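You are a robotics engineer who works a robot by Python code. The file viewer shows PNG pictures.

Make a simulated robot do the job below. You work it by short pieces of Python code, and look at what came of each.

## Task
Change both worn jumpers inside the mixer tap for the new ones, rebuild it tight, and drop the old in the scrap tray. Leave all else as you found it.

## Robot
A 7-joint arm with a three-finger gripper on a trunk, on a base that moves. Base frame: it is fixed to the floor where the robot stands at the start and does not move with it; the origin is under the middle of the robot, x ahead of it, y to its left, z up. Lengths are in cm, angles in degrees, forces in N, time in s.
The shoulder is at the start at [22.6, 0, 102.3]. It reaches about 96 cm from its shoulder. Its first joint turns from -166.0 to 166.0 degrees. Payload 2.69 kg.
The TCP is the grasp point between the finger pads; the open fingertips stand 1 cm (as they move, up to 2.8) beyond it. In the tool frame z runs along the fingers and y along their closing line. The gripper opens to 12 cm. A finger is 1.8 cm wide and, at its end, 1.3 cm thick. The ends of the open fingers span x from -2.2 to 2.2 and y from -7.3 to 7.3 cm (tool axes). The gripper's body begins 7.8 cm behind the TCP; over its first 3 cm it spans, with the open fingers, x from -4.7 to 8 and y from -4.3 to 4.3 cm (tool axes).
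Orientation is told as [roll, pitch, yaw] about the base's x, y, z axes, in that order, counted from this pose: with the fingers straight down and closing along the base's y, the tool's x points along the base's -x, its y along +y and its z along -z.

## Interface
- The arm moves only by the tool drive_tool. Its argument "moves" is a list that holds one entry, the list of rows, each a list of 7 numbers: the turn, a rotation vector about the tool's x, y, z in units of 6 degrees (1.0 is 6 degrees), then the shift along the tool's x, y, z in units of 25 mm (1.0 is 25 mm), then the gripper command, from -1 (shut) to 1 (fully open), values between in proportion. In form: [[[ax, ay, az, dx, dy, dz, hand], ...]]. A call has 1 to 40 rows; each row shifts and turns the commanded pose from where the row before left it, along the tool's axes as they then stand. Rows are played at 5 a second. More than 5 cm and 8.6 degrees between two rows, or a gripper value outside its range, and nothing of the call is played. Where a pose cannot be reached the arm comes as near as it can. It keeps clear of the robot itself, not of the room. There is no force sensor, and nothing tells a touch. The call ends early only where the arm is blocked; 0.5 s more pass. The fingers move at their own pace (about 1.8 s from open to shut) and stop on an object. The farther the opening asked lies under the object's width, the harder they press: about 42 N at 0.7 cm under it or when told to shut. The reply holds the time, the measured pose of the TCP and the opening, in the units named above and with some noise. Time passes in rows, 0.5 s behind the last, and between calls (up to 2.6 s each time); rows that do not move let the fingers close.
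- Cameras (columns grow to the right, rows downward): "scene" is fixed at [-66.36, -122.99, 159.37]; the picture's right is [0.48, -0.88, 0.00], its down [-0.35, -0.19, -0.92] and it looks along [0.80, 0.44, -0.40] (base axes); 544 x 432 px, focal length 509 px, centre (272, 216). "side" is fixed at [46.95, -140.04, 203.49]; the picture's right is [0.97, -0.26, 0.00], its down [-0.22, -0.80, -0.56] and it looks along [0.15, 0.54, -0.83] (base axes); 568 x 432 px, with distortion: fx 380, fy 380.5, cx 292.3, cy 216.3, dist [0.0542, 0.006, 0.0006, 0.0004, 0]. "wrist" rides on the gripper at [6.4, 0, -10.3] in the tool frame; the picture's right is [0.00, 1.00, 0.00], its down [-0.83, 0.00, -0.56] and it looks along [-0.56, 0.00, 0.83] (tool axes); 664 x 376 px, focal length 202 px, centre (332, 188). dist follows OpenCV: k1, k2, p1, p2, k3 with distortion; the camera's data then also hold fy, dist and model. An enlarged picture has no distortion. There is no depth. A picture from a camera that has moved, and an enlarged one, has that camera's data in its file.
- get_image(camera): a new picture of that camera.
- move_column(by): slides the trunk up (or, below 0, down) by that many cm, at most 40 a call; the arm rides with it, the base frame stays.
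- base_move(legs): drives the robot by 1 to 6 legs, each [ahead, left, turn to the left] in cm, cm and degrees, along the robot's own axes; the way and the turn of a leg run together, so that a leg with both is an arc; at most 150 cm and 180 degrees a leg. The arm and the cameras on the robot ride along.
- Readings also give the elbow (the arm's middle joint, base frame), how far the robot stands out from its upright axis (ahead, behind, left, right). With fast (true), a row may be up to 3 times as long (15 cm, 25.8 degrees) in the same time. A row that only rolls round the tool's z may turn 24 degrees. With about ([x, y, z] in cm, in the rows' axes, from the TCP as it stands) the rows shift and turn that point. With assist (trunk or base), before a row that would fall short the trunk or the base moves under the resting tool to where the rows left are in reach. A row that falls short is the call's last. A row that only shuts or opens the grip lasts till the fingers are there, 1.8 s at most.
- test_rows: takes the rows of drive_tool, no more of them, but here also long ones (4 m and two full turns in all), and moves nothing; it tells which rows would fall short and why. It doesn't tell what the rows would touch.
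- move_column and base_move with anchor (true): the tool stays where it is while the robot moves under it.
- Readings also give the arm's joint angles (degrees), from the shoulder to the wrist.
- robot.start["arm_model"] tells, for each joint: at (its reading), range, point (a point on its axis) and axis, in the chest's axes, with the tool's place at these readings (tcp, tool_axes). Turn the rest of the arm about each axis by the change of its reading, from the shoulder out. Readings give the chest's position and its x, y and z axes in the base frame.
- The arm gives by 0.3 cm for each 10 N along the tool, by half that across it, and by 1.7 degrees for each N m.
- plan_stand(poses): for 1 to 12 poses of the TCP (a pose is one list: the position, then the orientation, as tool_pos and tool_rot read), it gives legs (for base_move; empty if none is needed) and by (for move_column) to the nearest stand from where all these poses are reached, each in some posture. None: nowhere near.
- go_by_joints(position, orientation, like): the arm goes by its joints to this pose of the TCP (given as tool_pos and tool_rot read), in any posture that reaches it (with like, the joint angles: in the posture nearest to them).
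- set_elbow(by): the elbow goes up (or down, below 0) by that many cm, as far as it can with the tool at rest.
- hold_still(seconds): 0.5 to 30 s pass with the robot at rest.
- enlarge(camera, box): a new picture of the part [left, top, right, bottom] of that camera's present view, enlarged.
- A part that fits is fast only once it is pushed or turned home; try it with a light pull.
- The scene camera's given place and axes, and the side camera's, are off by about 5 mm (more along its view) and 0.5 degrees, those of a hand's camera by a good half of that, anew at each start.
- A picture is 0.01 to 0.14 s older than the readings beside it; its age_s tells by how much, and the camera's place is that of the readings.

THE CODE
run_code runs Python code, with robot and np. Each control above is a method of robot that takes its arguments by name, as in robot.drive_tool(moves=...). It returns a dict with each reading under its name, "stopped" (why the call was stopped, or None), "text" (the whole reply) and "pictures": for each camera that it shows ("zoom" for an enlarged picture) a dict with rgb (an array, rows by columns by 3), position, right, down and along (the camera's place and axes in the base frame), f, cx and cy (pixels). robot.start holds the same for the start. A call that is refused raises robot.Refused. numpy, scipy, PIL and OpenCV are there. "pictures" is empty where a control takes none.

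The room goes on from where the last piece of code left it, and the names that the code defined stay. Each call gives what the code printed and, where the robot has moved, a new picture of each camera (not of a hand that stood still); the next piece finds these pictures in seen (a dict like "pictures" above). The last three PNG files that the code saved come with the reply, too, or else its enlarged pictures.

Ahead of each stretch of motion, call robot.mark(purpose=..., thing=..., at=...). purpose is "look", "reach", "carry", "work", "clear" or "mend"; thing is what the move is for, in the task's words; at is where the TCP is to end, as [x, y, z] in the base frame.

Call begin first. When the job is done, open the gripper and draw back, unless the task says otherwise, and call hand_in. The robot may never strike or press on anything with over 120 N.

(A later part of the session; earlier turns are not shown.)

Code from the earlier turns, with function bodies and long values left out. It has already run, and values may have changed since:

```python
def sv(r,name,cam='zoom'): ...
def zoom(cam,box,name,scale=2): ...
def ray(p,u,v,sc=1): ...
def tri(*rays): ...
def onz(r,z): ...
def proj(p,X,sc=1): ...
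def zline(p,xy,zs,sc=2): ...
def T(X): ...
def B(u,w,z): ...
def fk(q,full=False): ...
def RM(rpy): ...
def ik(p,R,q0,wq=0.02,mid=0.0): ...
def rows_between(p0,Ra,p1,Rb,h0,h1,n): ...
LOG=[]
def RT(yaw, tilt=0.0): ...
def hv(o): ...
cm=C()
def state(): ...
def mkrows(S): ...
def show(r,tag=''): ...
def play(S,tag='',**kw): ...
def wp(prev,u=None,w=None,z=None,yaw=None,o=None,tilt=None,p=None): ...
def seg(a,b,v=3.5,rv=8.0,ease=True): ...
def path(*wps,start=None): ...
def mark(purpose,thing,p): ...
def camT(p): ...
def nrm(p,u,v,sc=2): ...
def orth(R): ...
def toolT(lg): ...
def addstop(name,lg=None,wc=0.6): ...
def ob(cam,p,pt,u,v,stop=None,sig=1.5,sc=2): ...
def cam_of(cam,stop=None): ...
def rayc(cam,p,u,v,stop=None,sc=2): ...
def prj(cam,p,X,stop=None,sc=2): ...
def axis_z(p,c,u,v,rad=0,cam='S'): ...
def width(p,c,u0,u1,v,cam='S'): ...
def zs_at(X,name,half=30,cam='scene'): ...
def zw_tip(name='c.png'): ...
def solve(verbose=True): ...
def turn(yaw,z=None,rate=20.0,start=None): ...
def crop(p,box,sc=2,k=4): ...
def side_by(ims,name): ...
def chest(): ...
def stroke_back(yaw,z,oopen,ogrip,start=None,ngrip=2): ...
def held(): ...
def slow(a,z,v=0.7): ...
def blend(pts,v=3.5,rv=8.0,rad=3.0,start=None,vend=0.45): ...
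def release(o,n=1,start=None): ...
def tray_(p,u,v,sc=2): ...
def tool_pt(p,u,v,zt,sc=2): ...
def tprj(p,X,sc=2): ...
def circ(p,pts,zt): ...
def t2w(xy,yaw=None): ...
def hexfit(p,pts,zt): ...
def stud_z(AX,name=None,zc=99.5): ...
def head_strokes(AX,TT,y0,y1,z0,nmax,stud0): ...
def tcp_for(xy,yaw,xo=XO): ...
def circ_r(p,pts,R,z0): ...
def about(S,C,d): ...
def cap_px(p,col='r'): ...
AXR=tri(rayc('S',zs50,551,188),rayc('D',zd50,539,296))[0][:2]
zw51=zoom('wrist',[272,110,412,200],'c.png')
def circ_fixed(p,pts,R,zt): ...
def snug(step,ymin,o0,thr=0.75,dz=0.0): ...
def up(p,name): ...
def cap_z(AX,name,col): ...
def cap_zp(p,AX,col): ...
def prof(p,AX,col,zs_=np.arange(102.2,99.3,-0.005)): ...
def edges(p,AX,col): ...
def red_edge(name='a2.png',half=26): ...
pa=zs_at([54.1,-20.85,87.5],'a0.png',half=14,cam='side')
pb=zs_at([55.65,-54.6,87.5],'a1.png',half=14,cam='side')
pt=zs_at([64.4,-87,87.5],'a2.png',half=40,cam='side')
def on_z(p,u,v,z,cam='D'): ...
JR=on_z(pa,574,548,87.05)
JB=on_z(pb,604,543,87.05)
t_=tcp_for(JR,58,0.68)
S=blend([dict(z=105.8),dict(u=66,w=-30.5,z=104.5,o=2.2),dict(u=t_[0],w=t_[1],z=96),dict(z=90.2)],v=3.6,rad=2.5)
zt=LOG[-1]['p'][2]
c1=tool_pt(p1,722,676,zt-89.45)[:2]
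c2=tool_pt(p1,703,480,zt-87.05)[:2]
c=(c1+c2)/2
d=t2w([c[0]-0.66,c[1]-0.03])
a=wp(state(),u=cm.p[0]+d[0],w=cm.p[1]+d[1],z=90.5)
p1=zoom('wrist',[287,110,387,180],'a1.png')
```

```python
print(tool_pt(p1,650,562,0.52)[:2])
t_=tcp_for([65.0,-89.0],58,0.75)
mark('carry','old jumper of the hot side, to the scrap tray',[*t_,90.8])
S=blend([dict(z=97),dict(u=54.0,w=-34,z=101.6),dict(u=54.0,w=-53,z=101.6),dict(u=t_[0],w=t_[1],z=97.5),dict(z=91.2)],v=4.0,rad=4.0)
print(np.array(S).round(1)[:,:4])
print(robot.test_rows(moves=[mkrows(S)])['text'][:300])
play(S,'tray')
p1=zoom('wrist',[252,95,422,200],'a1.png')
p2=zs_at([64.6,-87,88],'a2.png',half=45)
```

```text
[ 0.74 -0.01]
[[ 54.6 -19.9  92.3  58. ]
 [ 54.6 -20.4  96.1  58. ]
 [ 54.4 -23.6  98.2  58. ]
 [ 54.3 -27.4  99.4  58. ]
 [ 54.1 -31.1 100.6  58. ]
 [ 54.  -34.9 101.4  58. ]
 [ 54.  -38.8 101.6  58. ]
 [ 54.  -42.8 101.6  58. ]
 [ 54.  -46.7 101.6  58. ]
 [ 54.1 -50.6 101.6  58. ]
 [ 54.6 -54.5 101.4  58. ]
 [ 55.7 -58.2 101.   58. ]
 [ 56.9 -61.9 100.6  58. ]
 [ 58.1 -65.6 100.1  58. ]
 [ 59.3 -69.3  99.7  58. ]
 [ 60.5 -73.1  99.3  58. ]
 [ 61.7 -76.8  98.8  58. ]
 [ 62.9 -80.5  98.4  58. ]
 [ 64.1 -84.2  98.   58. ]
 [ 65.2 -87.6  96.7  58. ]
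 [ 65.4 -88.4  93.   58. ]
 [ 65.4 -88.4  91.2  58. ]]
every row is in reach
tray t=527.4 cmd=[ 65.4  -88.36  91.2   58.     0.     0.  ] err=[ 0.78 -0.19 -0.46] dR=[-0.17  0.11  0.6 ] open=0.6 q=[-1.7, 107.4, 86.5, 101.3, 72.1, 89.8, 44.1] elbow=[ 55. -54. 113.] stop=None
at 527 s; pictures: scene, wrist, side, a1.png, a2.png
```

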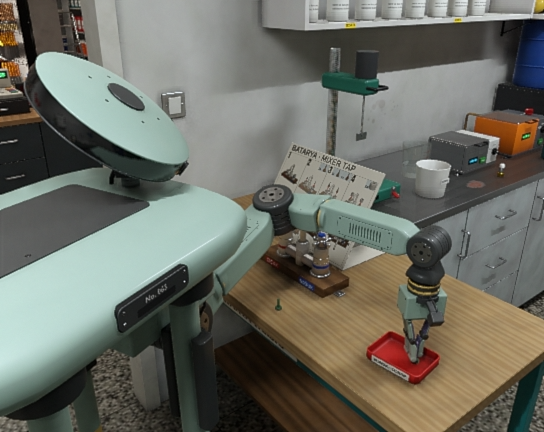

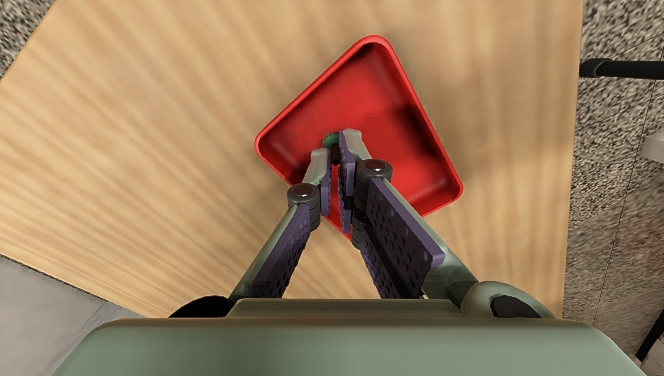

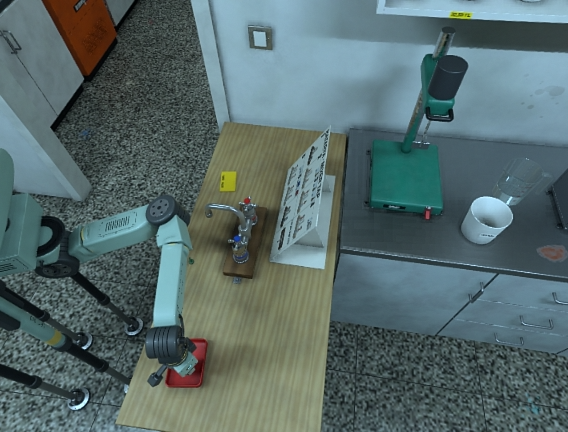

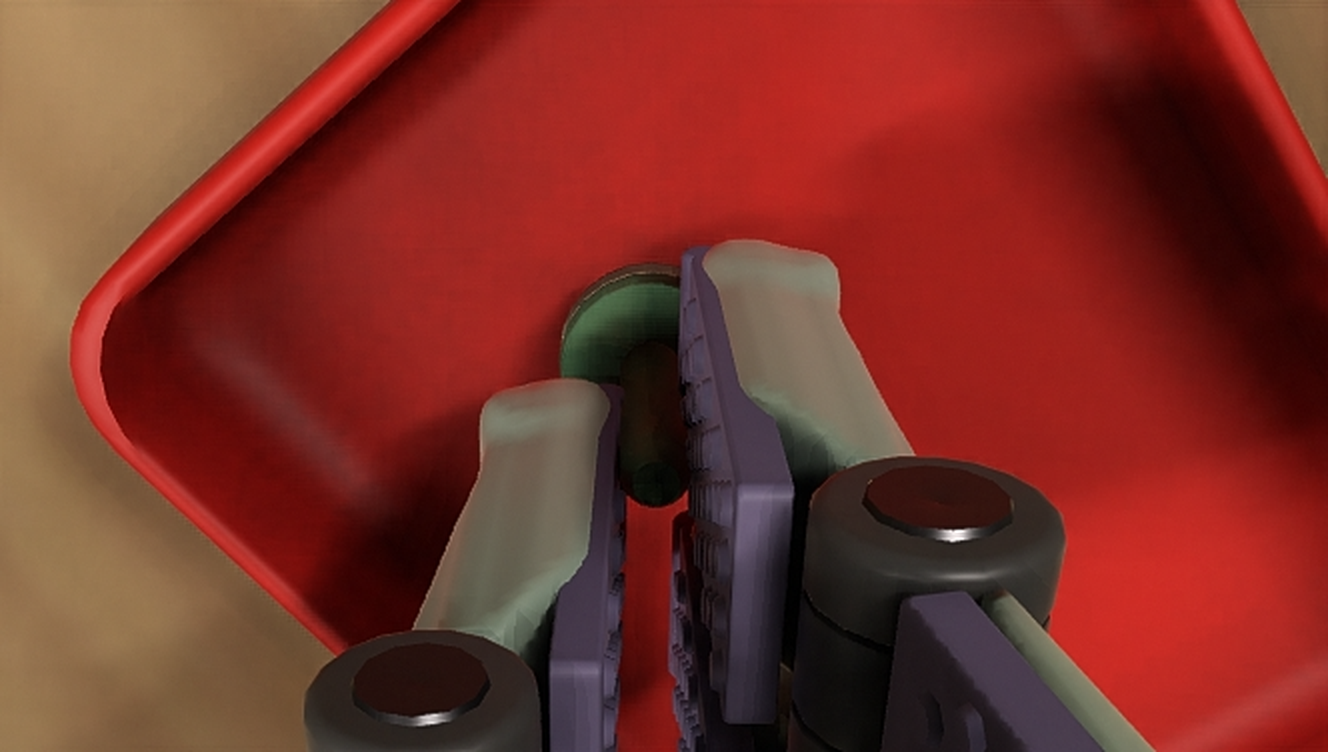

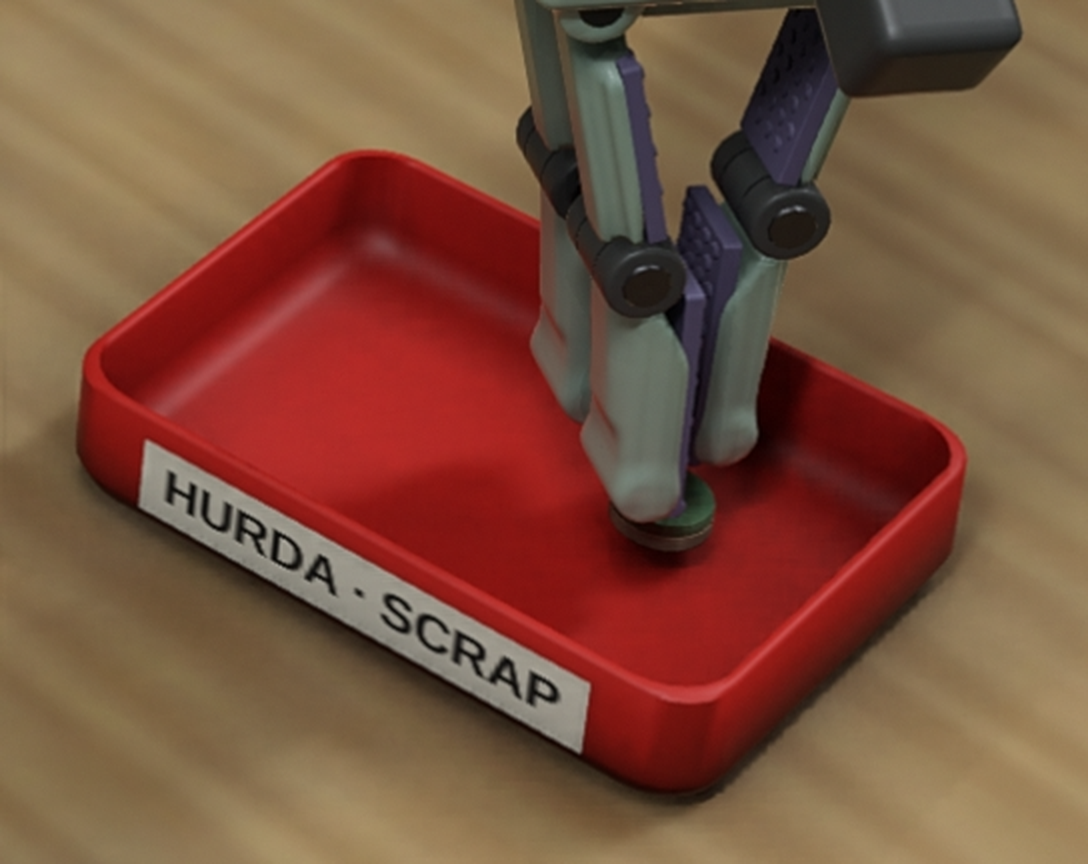

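```python
mark('clear','old jumper of the hot side: drop it in the scrap tray',[cm.p[0],cm.p[1],96])
play(release(2.2,2),'drop')
t_=tcp_for(JB,58,0.68)-np.array([0.35,-0.25])
mark('reach','old jumper of the cold side',[*(t_+[0.35,-0.25]),90.0])
S=blend([dict(z=96.5),dict(u=t_[0],w=t_[1],z=96.5),dict(z=90.5)],v=4.0,rad=3.0)
print(np.array(S).round(1)[:,:4])
play(S,'jump_pre')
p1=zoom('wrist',[287,110,387,180],'a1.png')
p2=zs_at([64.6,-87,88],'a2.png',half=45)
```

```text
drop t=528.4 cmd=[ 65.4  -88.36  91.2   58.     2.2    0.  ] err=[ 0.78 -0.18 -0.44] dR=[-0.17  0.11  0.6 ] open=2.21 q=[-1.7, 107.4, 86.5, 101.3, 72.1, 89.8, 44.1] elbow=[ 55. -54. 113.] stop=None
[[ 65.4 -88.4  92.9  58. ]
 [ 65.1 -87.1  96.2  58. ]
 [ 64.1 -83.5  96.5  58. ]
 [ 63.  -79.9  96.5  58. ]
 [ 62.  -76.2  96.5  58. ]
 [ 61.  -72.5  96.5  58. ]
 [ 60.  -68.9  96.5  58. ]
 [ 59.  -65.2  96.5  58. ]
 [ 57.9 -61.5  96.5  58. ]
 [ 56.9 -57.9  96.5  58. ]
 [ 55.9 -54.4  95.8  58. ]
 [ 55.7 -53.7  92.2  58. ]
 [ 55.7 -53.7  90.5  58. ]]
jump_pre t=531.4 cmd=[ 55.74 -53.65  90.5   58.     2.2    0.  ] err=[ 0.28  0.12 -0.55] dR=[-0.12  0.19  0.6 ] open=2.21 q=[-61.8, 98.5, 74.8, 128.9, 73.5, 96.2, 75.2] elbow=[ 29. -30. 109.] stop=None
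at 531 s; pictures: scene, wrist, side, a1.png, a2.png
```

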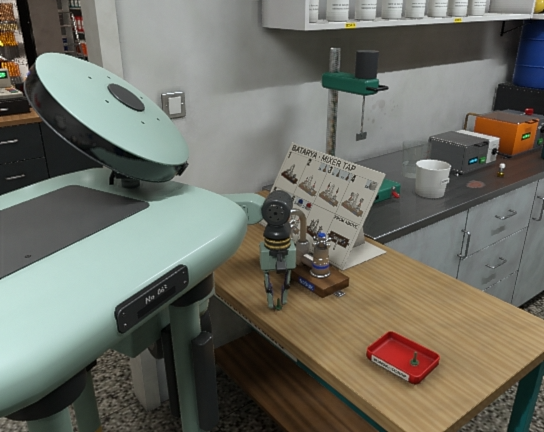

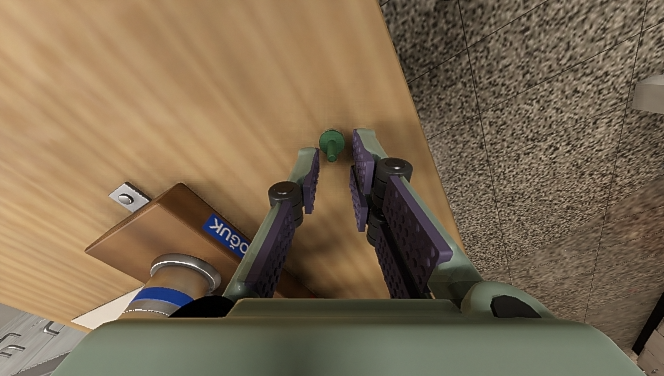

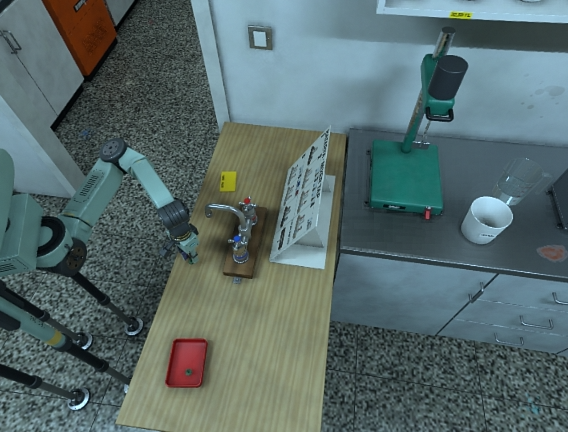

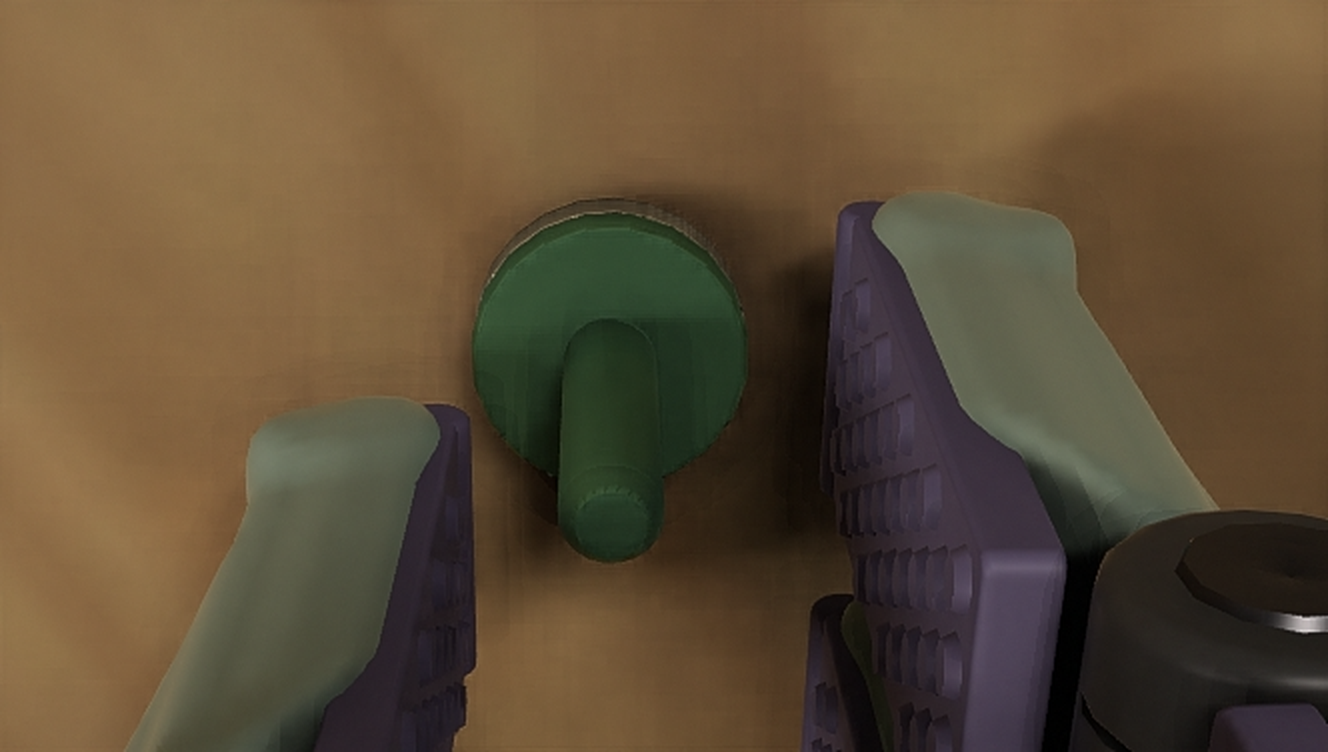

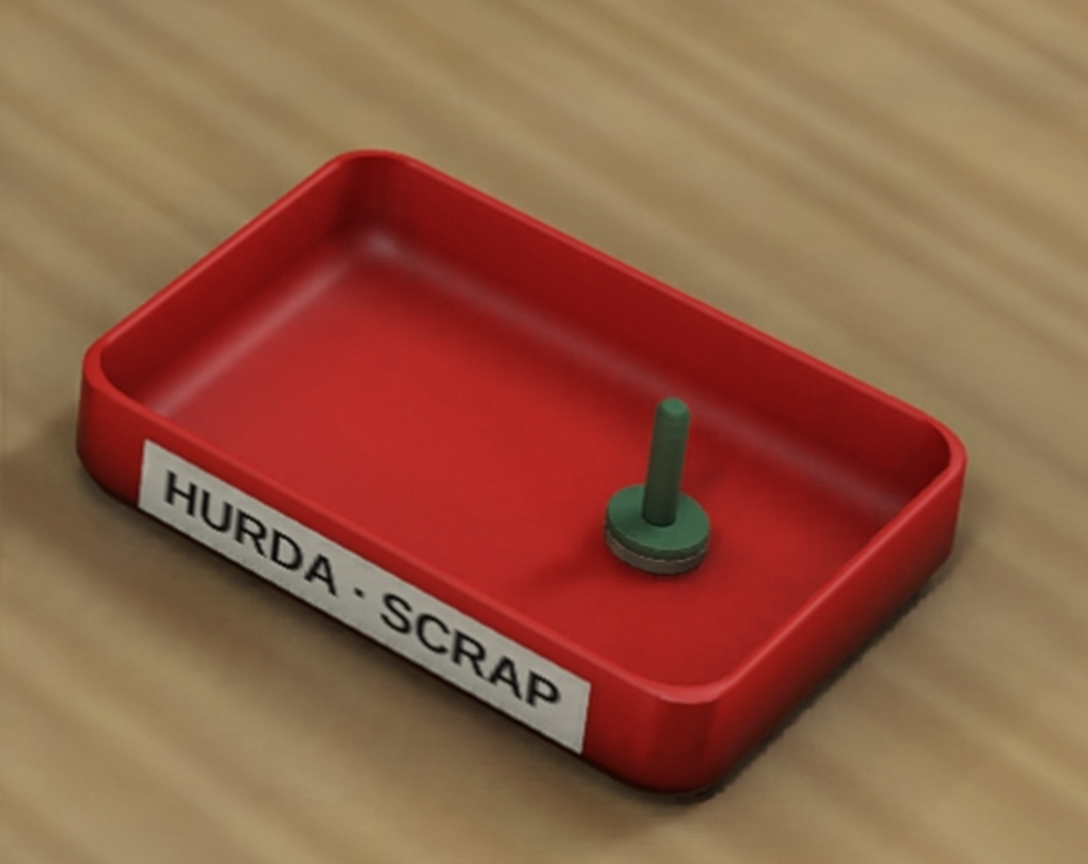

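```python
zt=LOG[-1]['p'][2]
c1=tool_pt(p1,611,522,zt-89.45)[:2];c2=tool_pt(p1,610,348,zt-87.05)[:2];print(c1,c2)
c=(c1+c2)/2
d=t2w([c[0]-0.68,c[1]+0.01]);a=wp(state(),u=cm.p[0]+d[0],w=cm.p[1]+d[1])
play([a,wp(a,o=0.0),wp(a,o=0.0)],'grip')
p1=zoom('wrist',[287,110,387,180],'a1.png')
```

```text
[ 0.99 -0.23] [ 1.07 -0.23]
grip t=532.7 cmd=[ 55.74 -54.07  90.5   58.     0.     0.  ] err=[ 0.23 -0.08 -0.39] dR=[-0.17  0.11  0.6 ] open=0.59 q=[-61.4, 98.7, 74.6, 129.4, 73.2, 96.1, 74.2] elbow=[ 29. -30. 109.] stop=None
at 533 s; pictures: scene, wrist, side, a1.png
```

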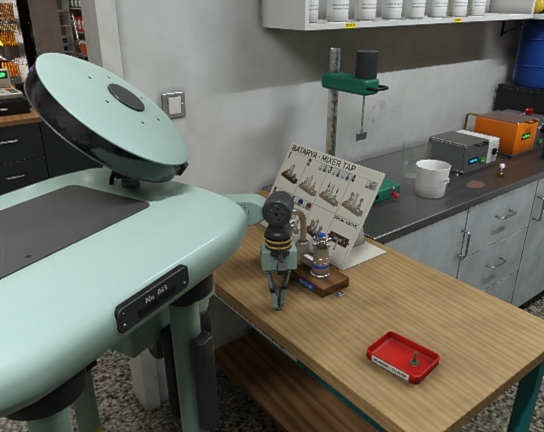

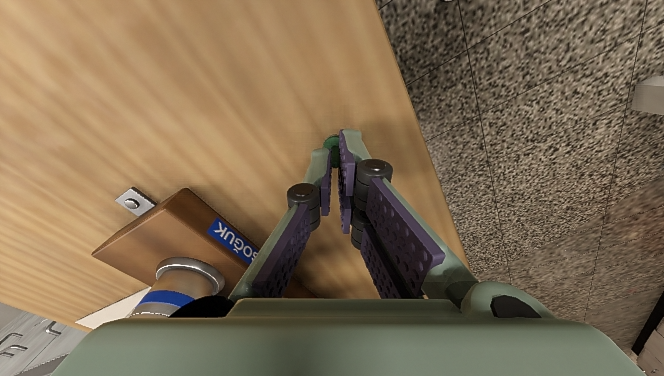

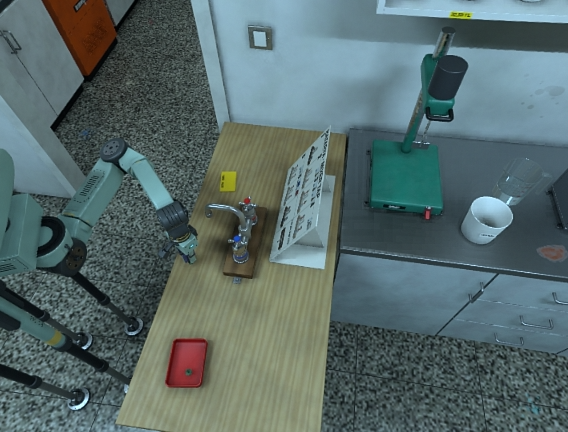

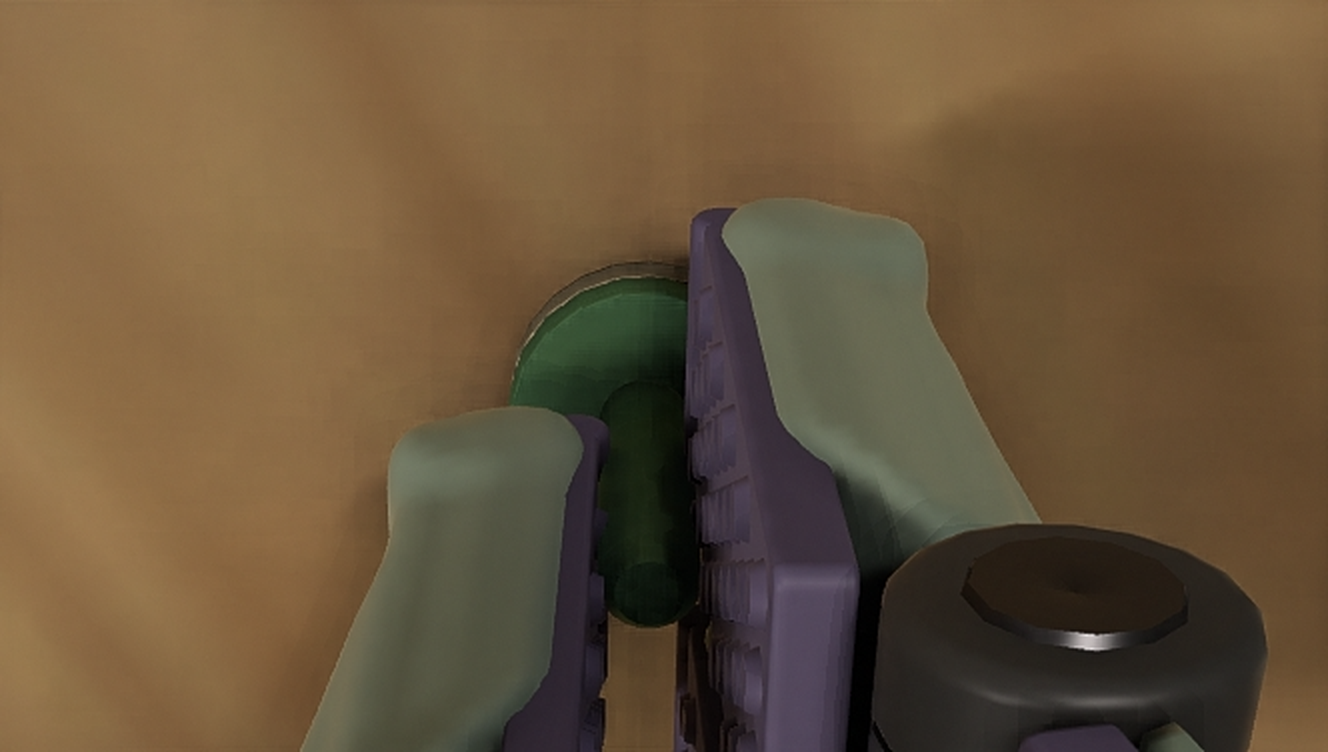

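```python
print(state())
zs_at([64.6,-87,88],'tray0.png',half=45)
```

```text
[ 55.74 -54.07  90.5   58.     0.     0.  ]
at 533 s; pictures: tray0.png
```

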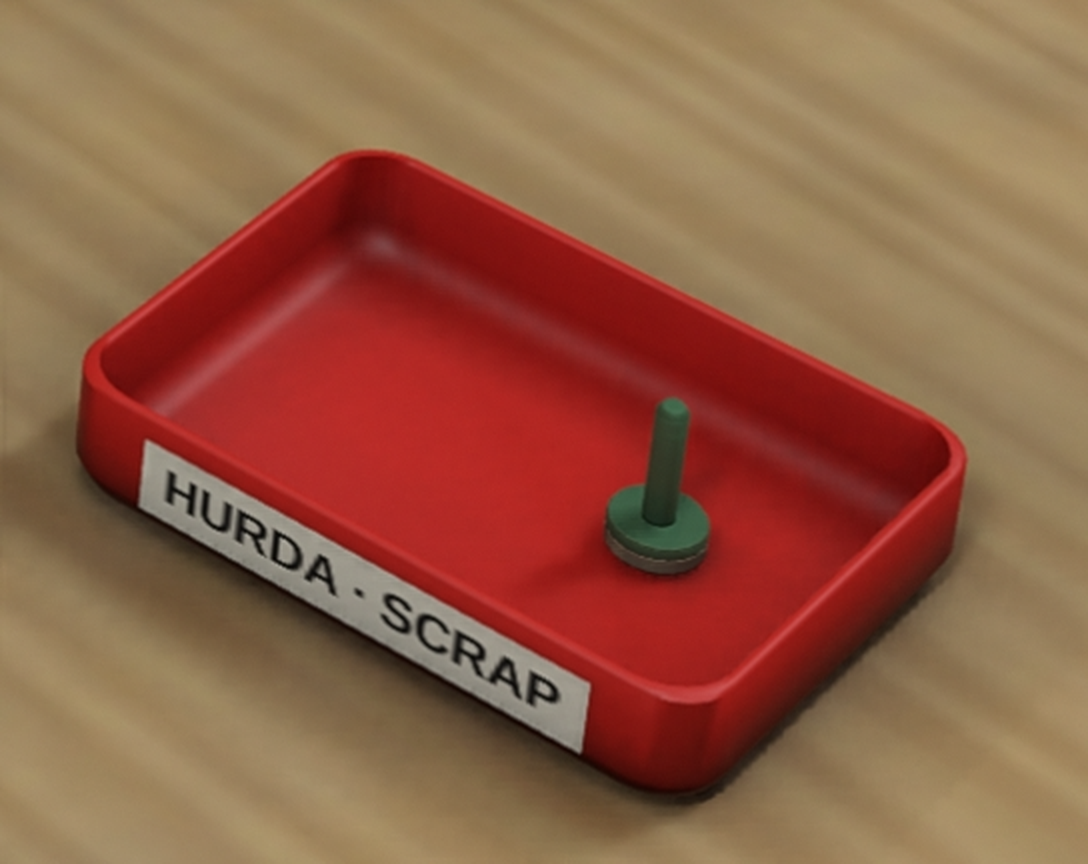

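```python
S=blend([dict(z=96.5),dict(u=63.4,w=-83.3,z=96.5),dict(z=91.3)],v=4.0,rad=2.5)
print(np.round(S,1))
print(robot.test_rows(moves=[mkrows(S)])['text'])
from PIL import Image
for c in ('scene','side','wrist'):
    r=robot.get_image(camera=c)
    im=Image.fromarray(r['pictures'][c]['rgb']); im=im.resize((im.width*2,im.height*2),Image.LANCZOS); im.save(f'v_{c}.png')
```

```text
[[ 55.7 -54.1  92.3  58.    0.    0. ]
 [ 56.  -54.9  96.   58.    0.    0. ]
 [ 56.9 -58.6  96.5  58.    0.    0. ]
 [ 58.  -62.5  96.5  58.    0.    0. ]
 [ 59.  -66.4  96.5  58.    0.    0. ]
 [ 60.  -70.2  96.5  58.    0.    0. ]
 [ 61.  -74.1  96.5  58.    0.    0. ]
 [ 62.  -78.   96.5  58.    0.    0. ]
 [ 63.  -81.8  96.4  58.    0.    0. ]
 [ 63.4 -83.3  93.1  58.    0.    0. ]
 [ 63.4 -83.3  91.3  58.    0.    0. ]]
every row is in reach
at 533 s; pictures: scene, wrist, side, v_scene.png, v_side.png, v_wrist.png
```

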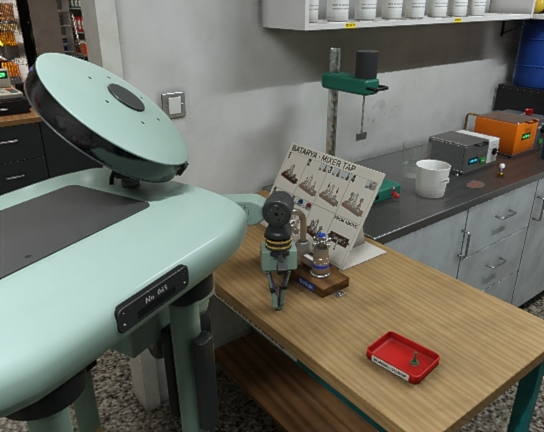

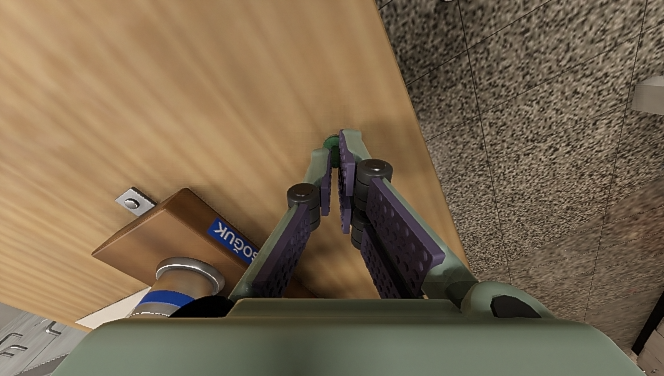

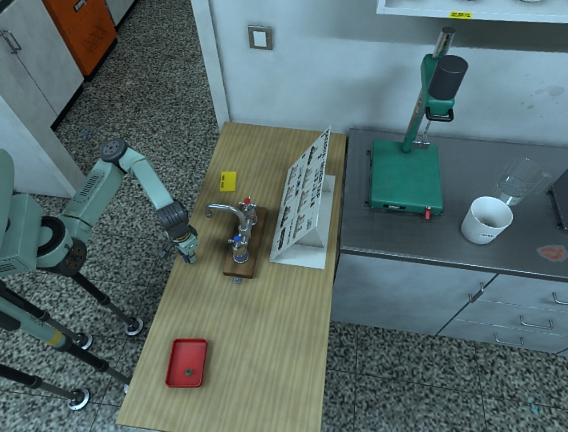

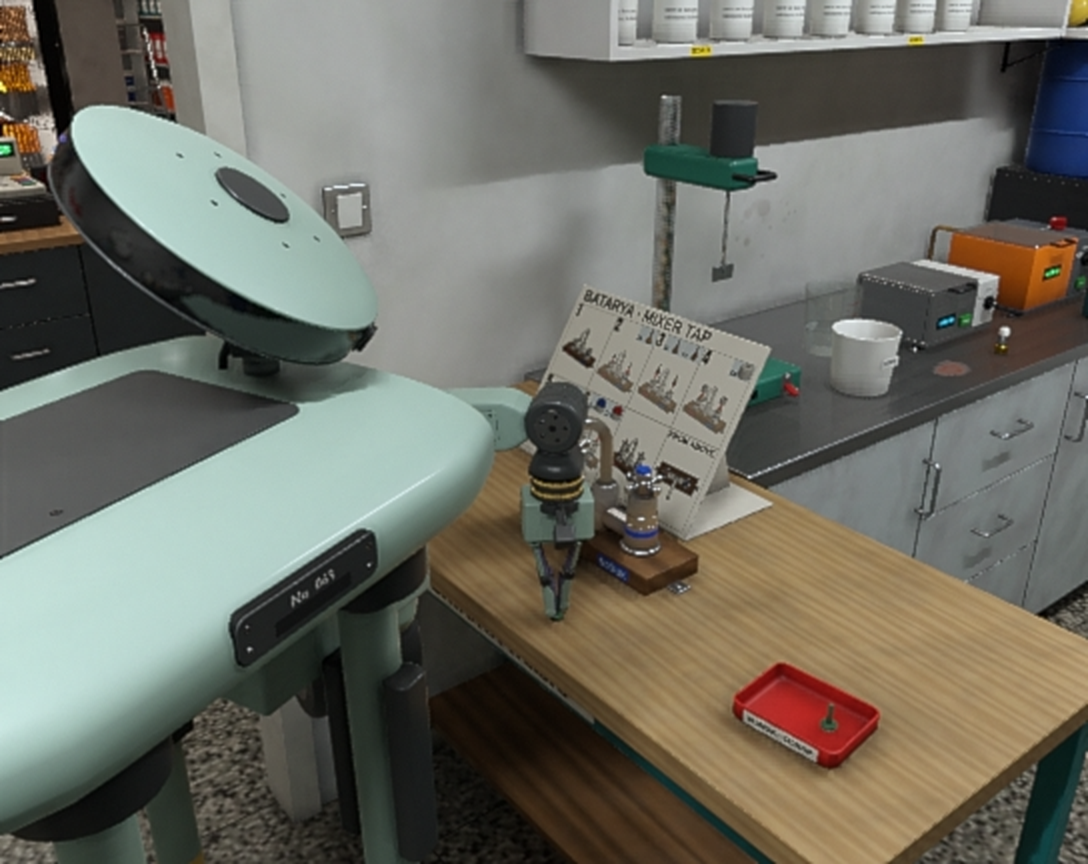

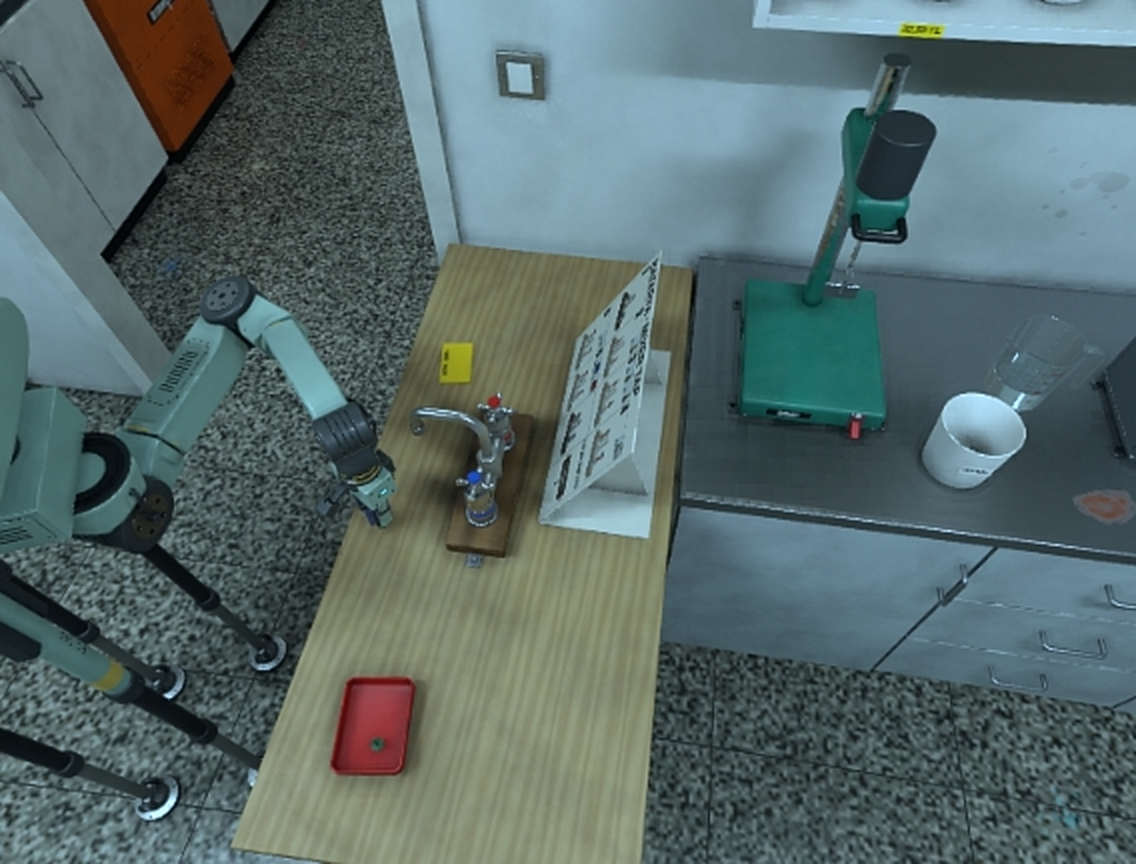

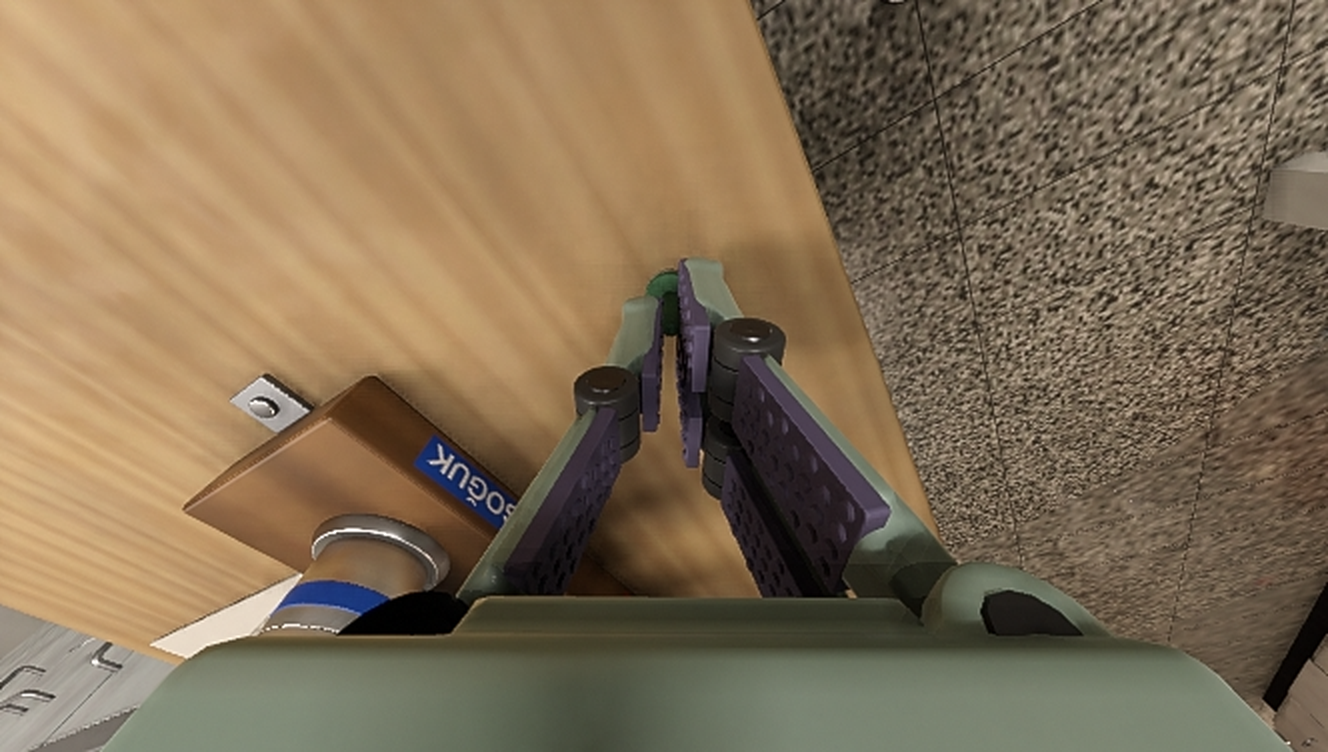

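```python
mark('carry','old jumper to the scrap tray',[63.9,-84.4,90.9])
S=blend([dict(z=96.5),dict(u=63.2,w=-84.2,z=96.5),dict(z=91.3)],v=4.0,rad=2.5)
r=play(S,'to tray')
zs_at([64.6,-87,89],'tray1.png',half=45)
zs_at([64.6,-86,89],'tray1s.png',half=40,cam='side')
```

```text
to tray t=535.6 cmd=[ 63.2 -84.2  91.3  58.    0.    0. ] err=[ 0.25 -0.04 -0.72] dR=[0.  0.  0.5] open=0.59 q=[-10.0, 107.8, 84.4, 110.3, 71.4, 88.8, 43.2] elbow=[ 53. -49. 114.] stop=None
at 536 s; pictures: scene, wrist, side, tray1.png, tray1s.png
```

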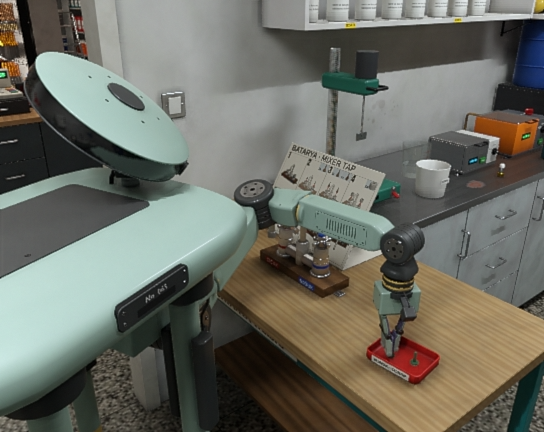

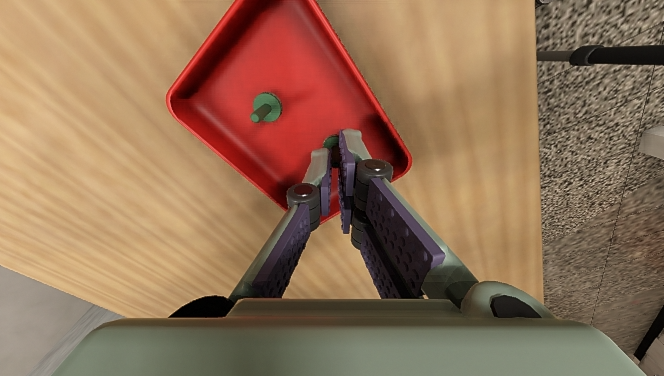

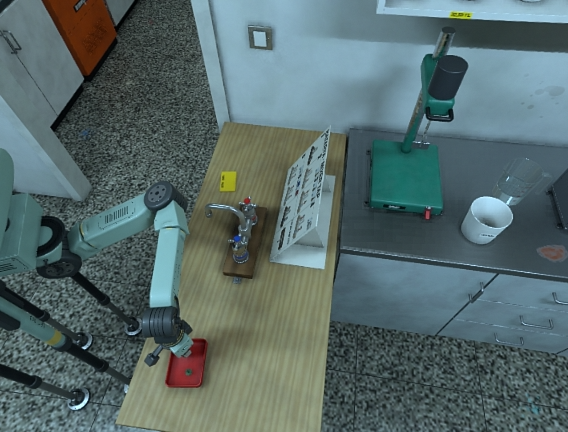

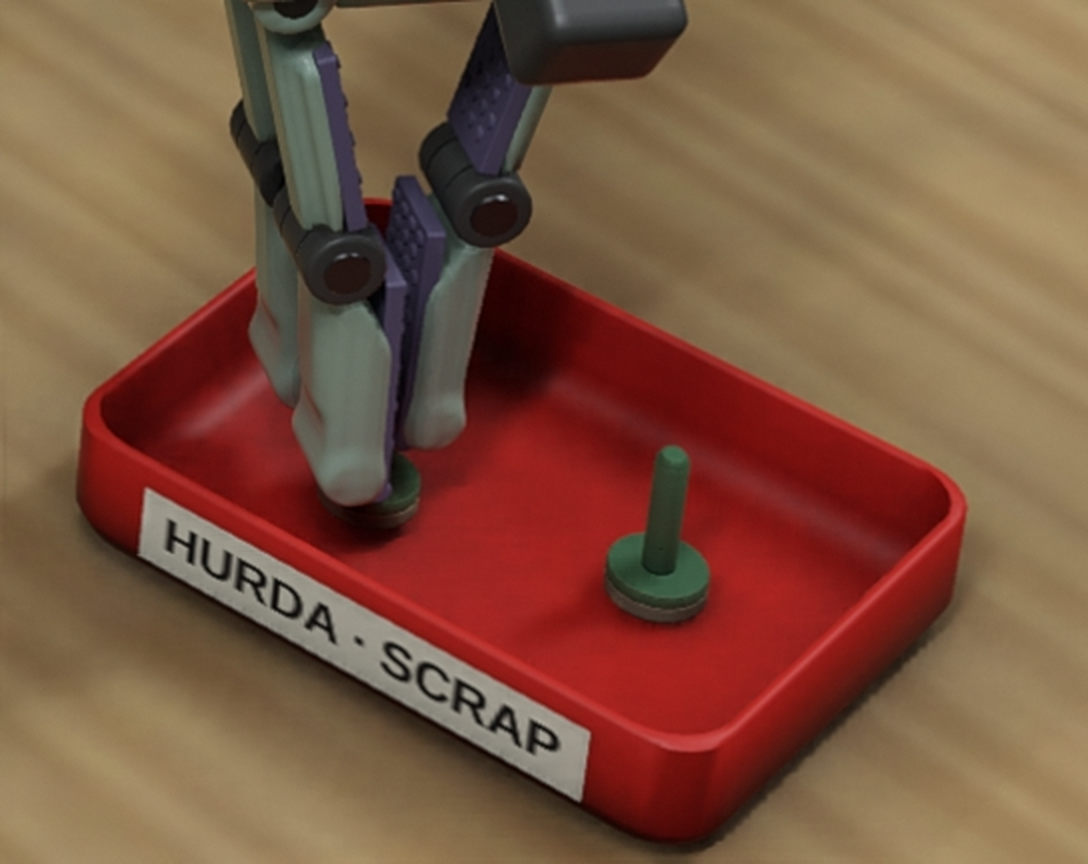

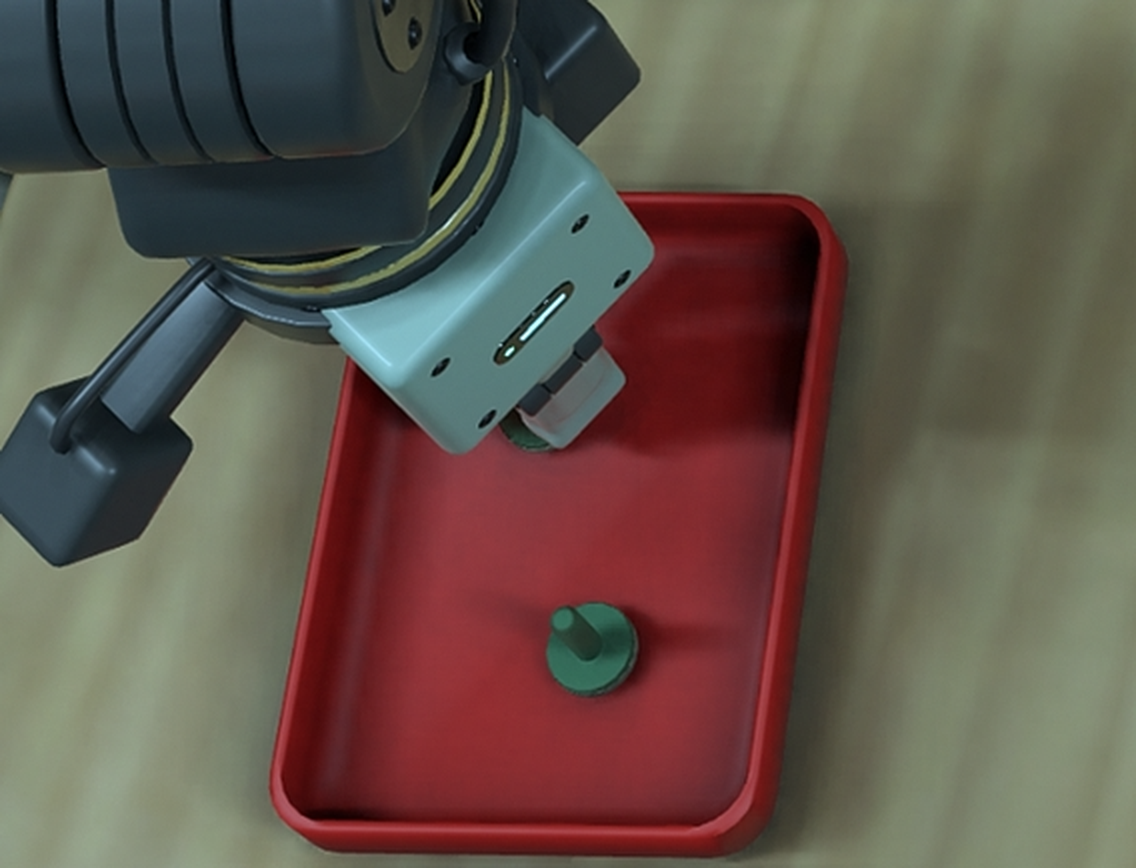

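```python
mark('clear','old jumper in the scrap tray',[56,-83,108])
S=release(2.2,2)
S+=blend([dict(z=97.0),dict(u=56,w=-83,z=108,o=12)],v=4.0,rad=2.5,start=S[-1])
print(robot.test_rows(moves=[mkrows(S)])['text'])
r=play(S,'clear')
zs_at([64.6,-87,88],'tray2.png',half=45)
zs_at([72.7,-44,97],'tap2.png',half=60)
zs_at([70,-44,97],'tap2s.png',half=55,cam='side')
```

```text
every row is in reach
clear t=538.1 cmd=[ 56. -83. 108.  58.  12.   0.] err=[ 0.28 -0.38 -0.59] dR=[ 0.09 -0.05  0.6 ] open=10.85 q=[-12.4, 116.8, 62.8, 108.0, 55.2, 104.5, 37.5] elbow=[ 50. -50. 120.] stop=None
at 538 s; pictures: scene, wrist, side, tray2.png, tap2.png, tap2s.png
```

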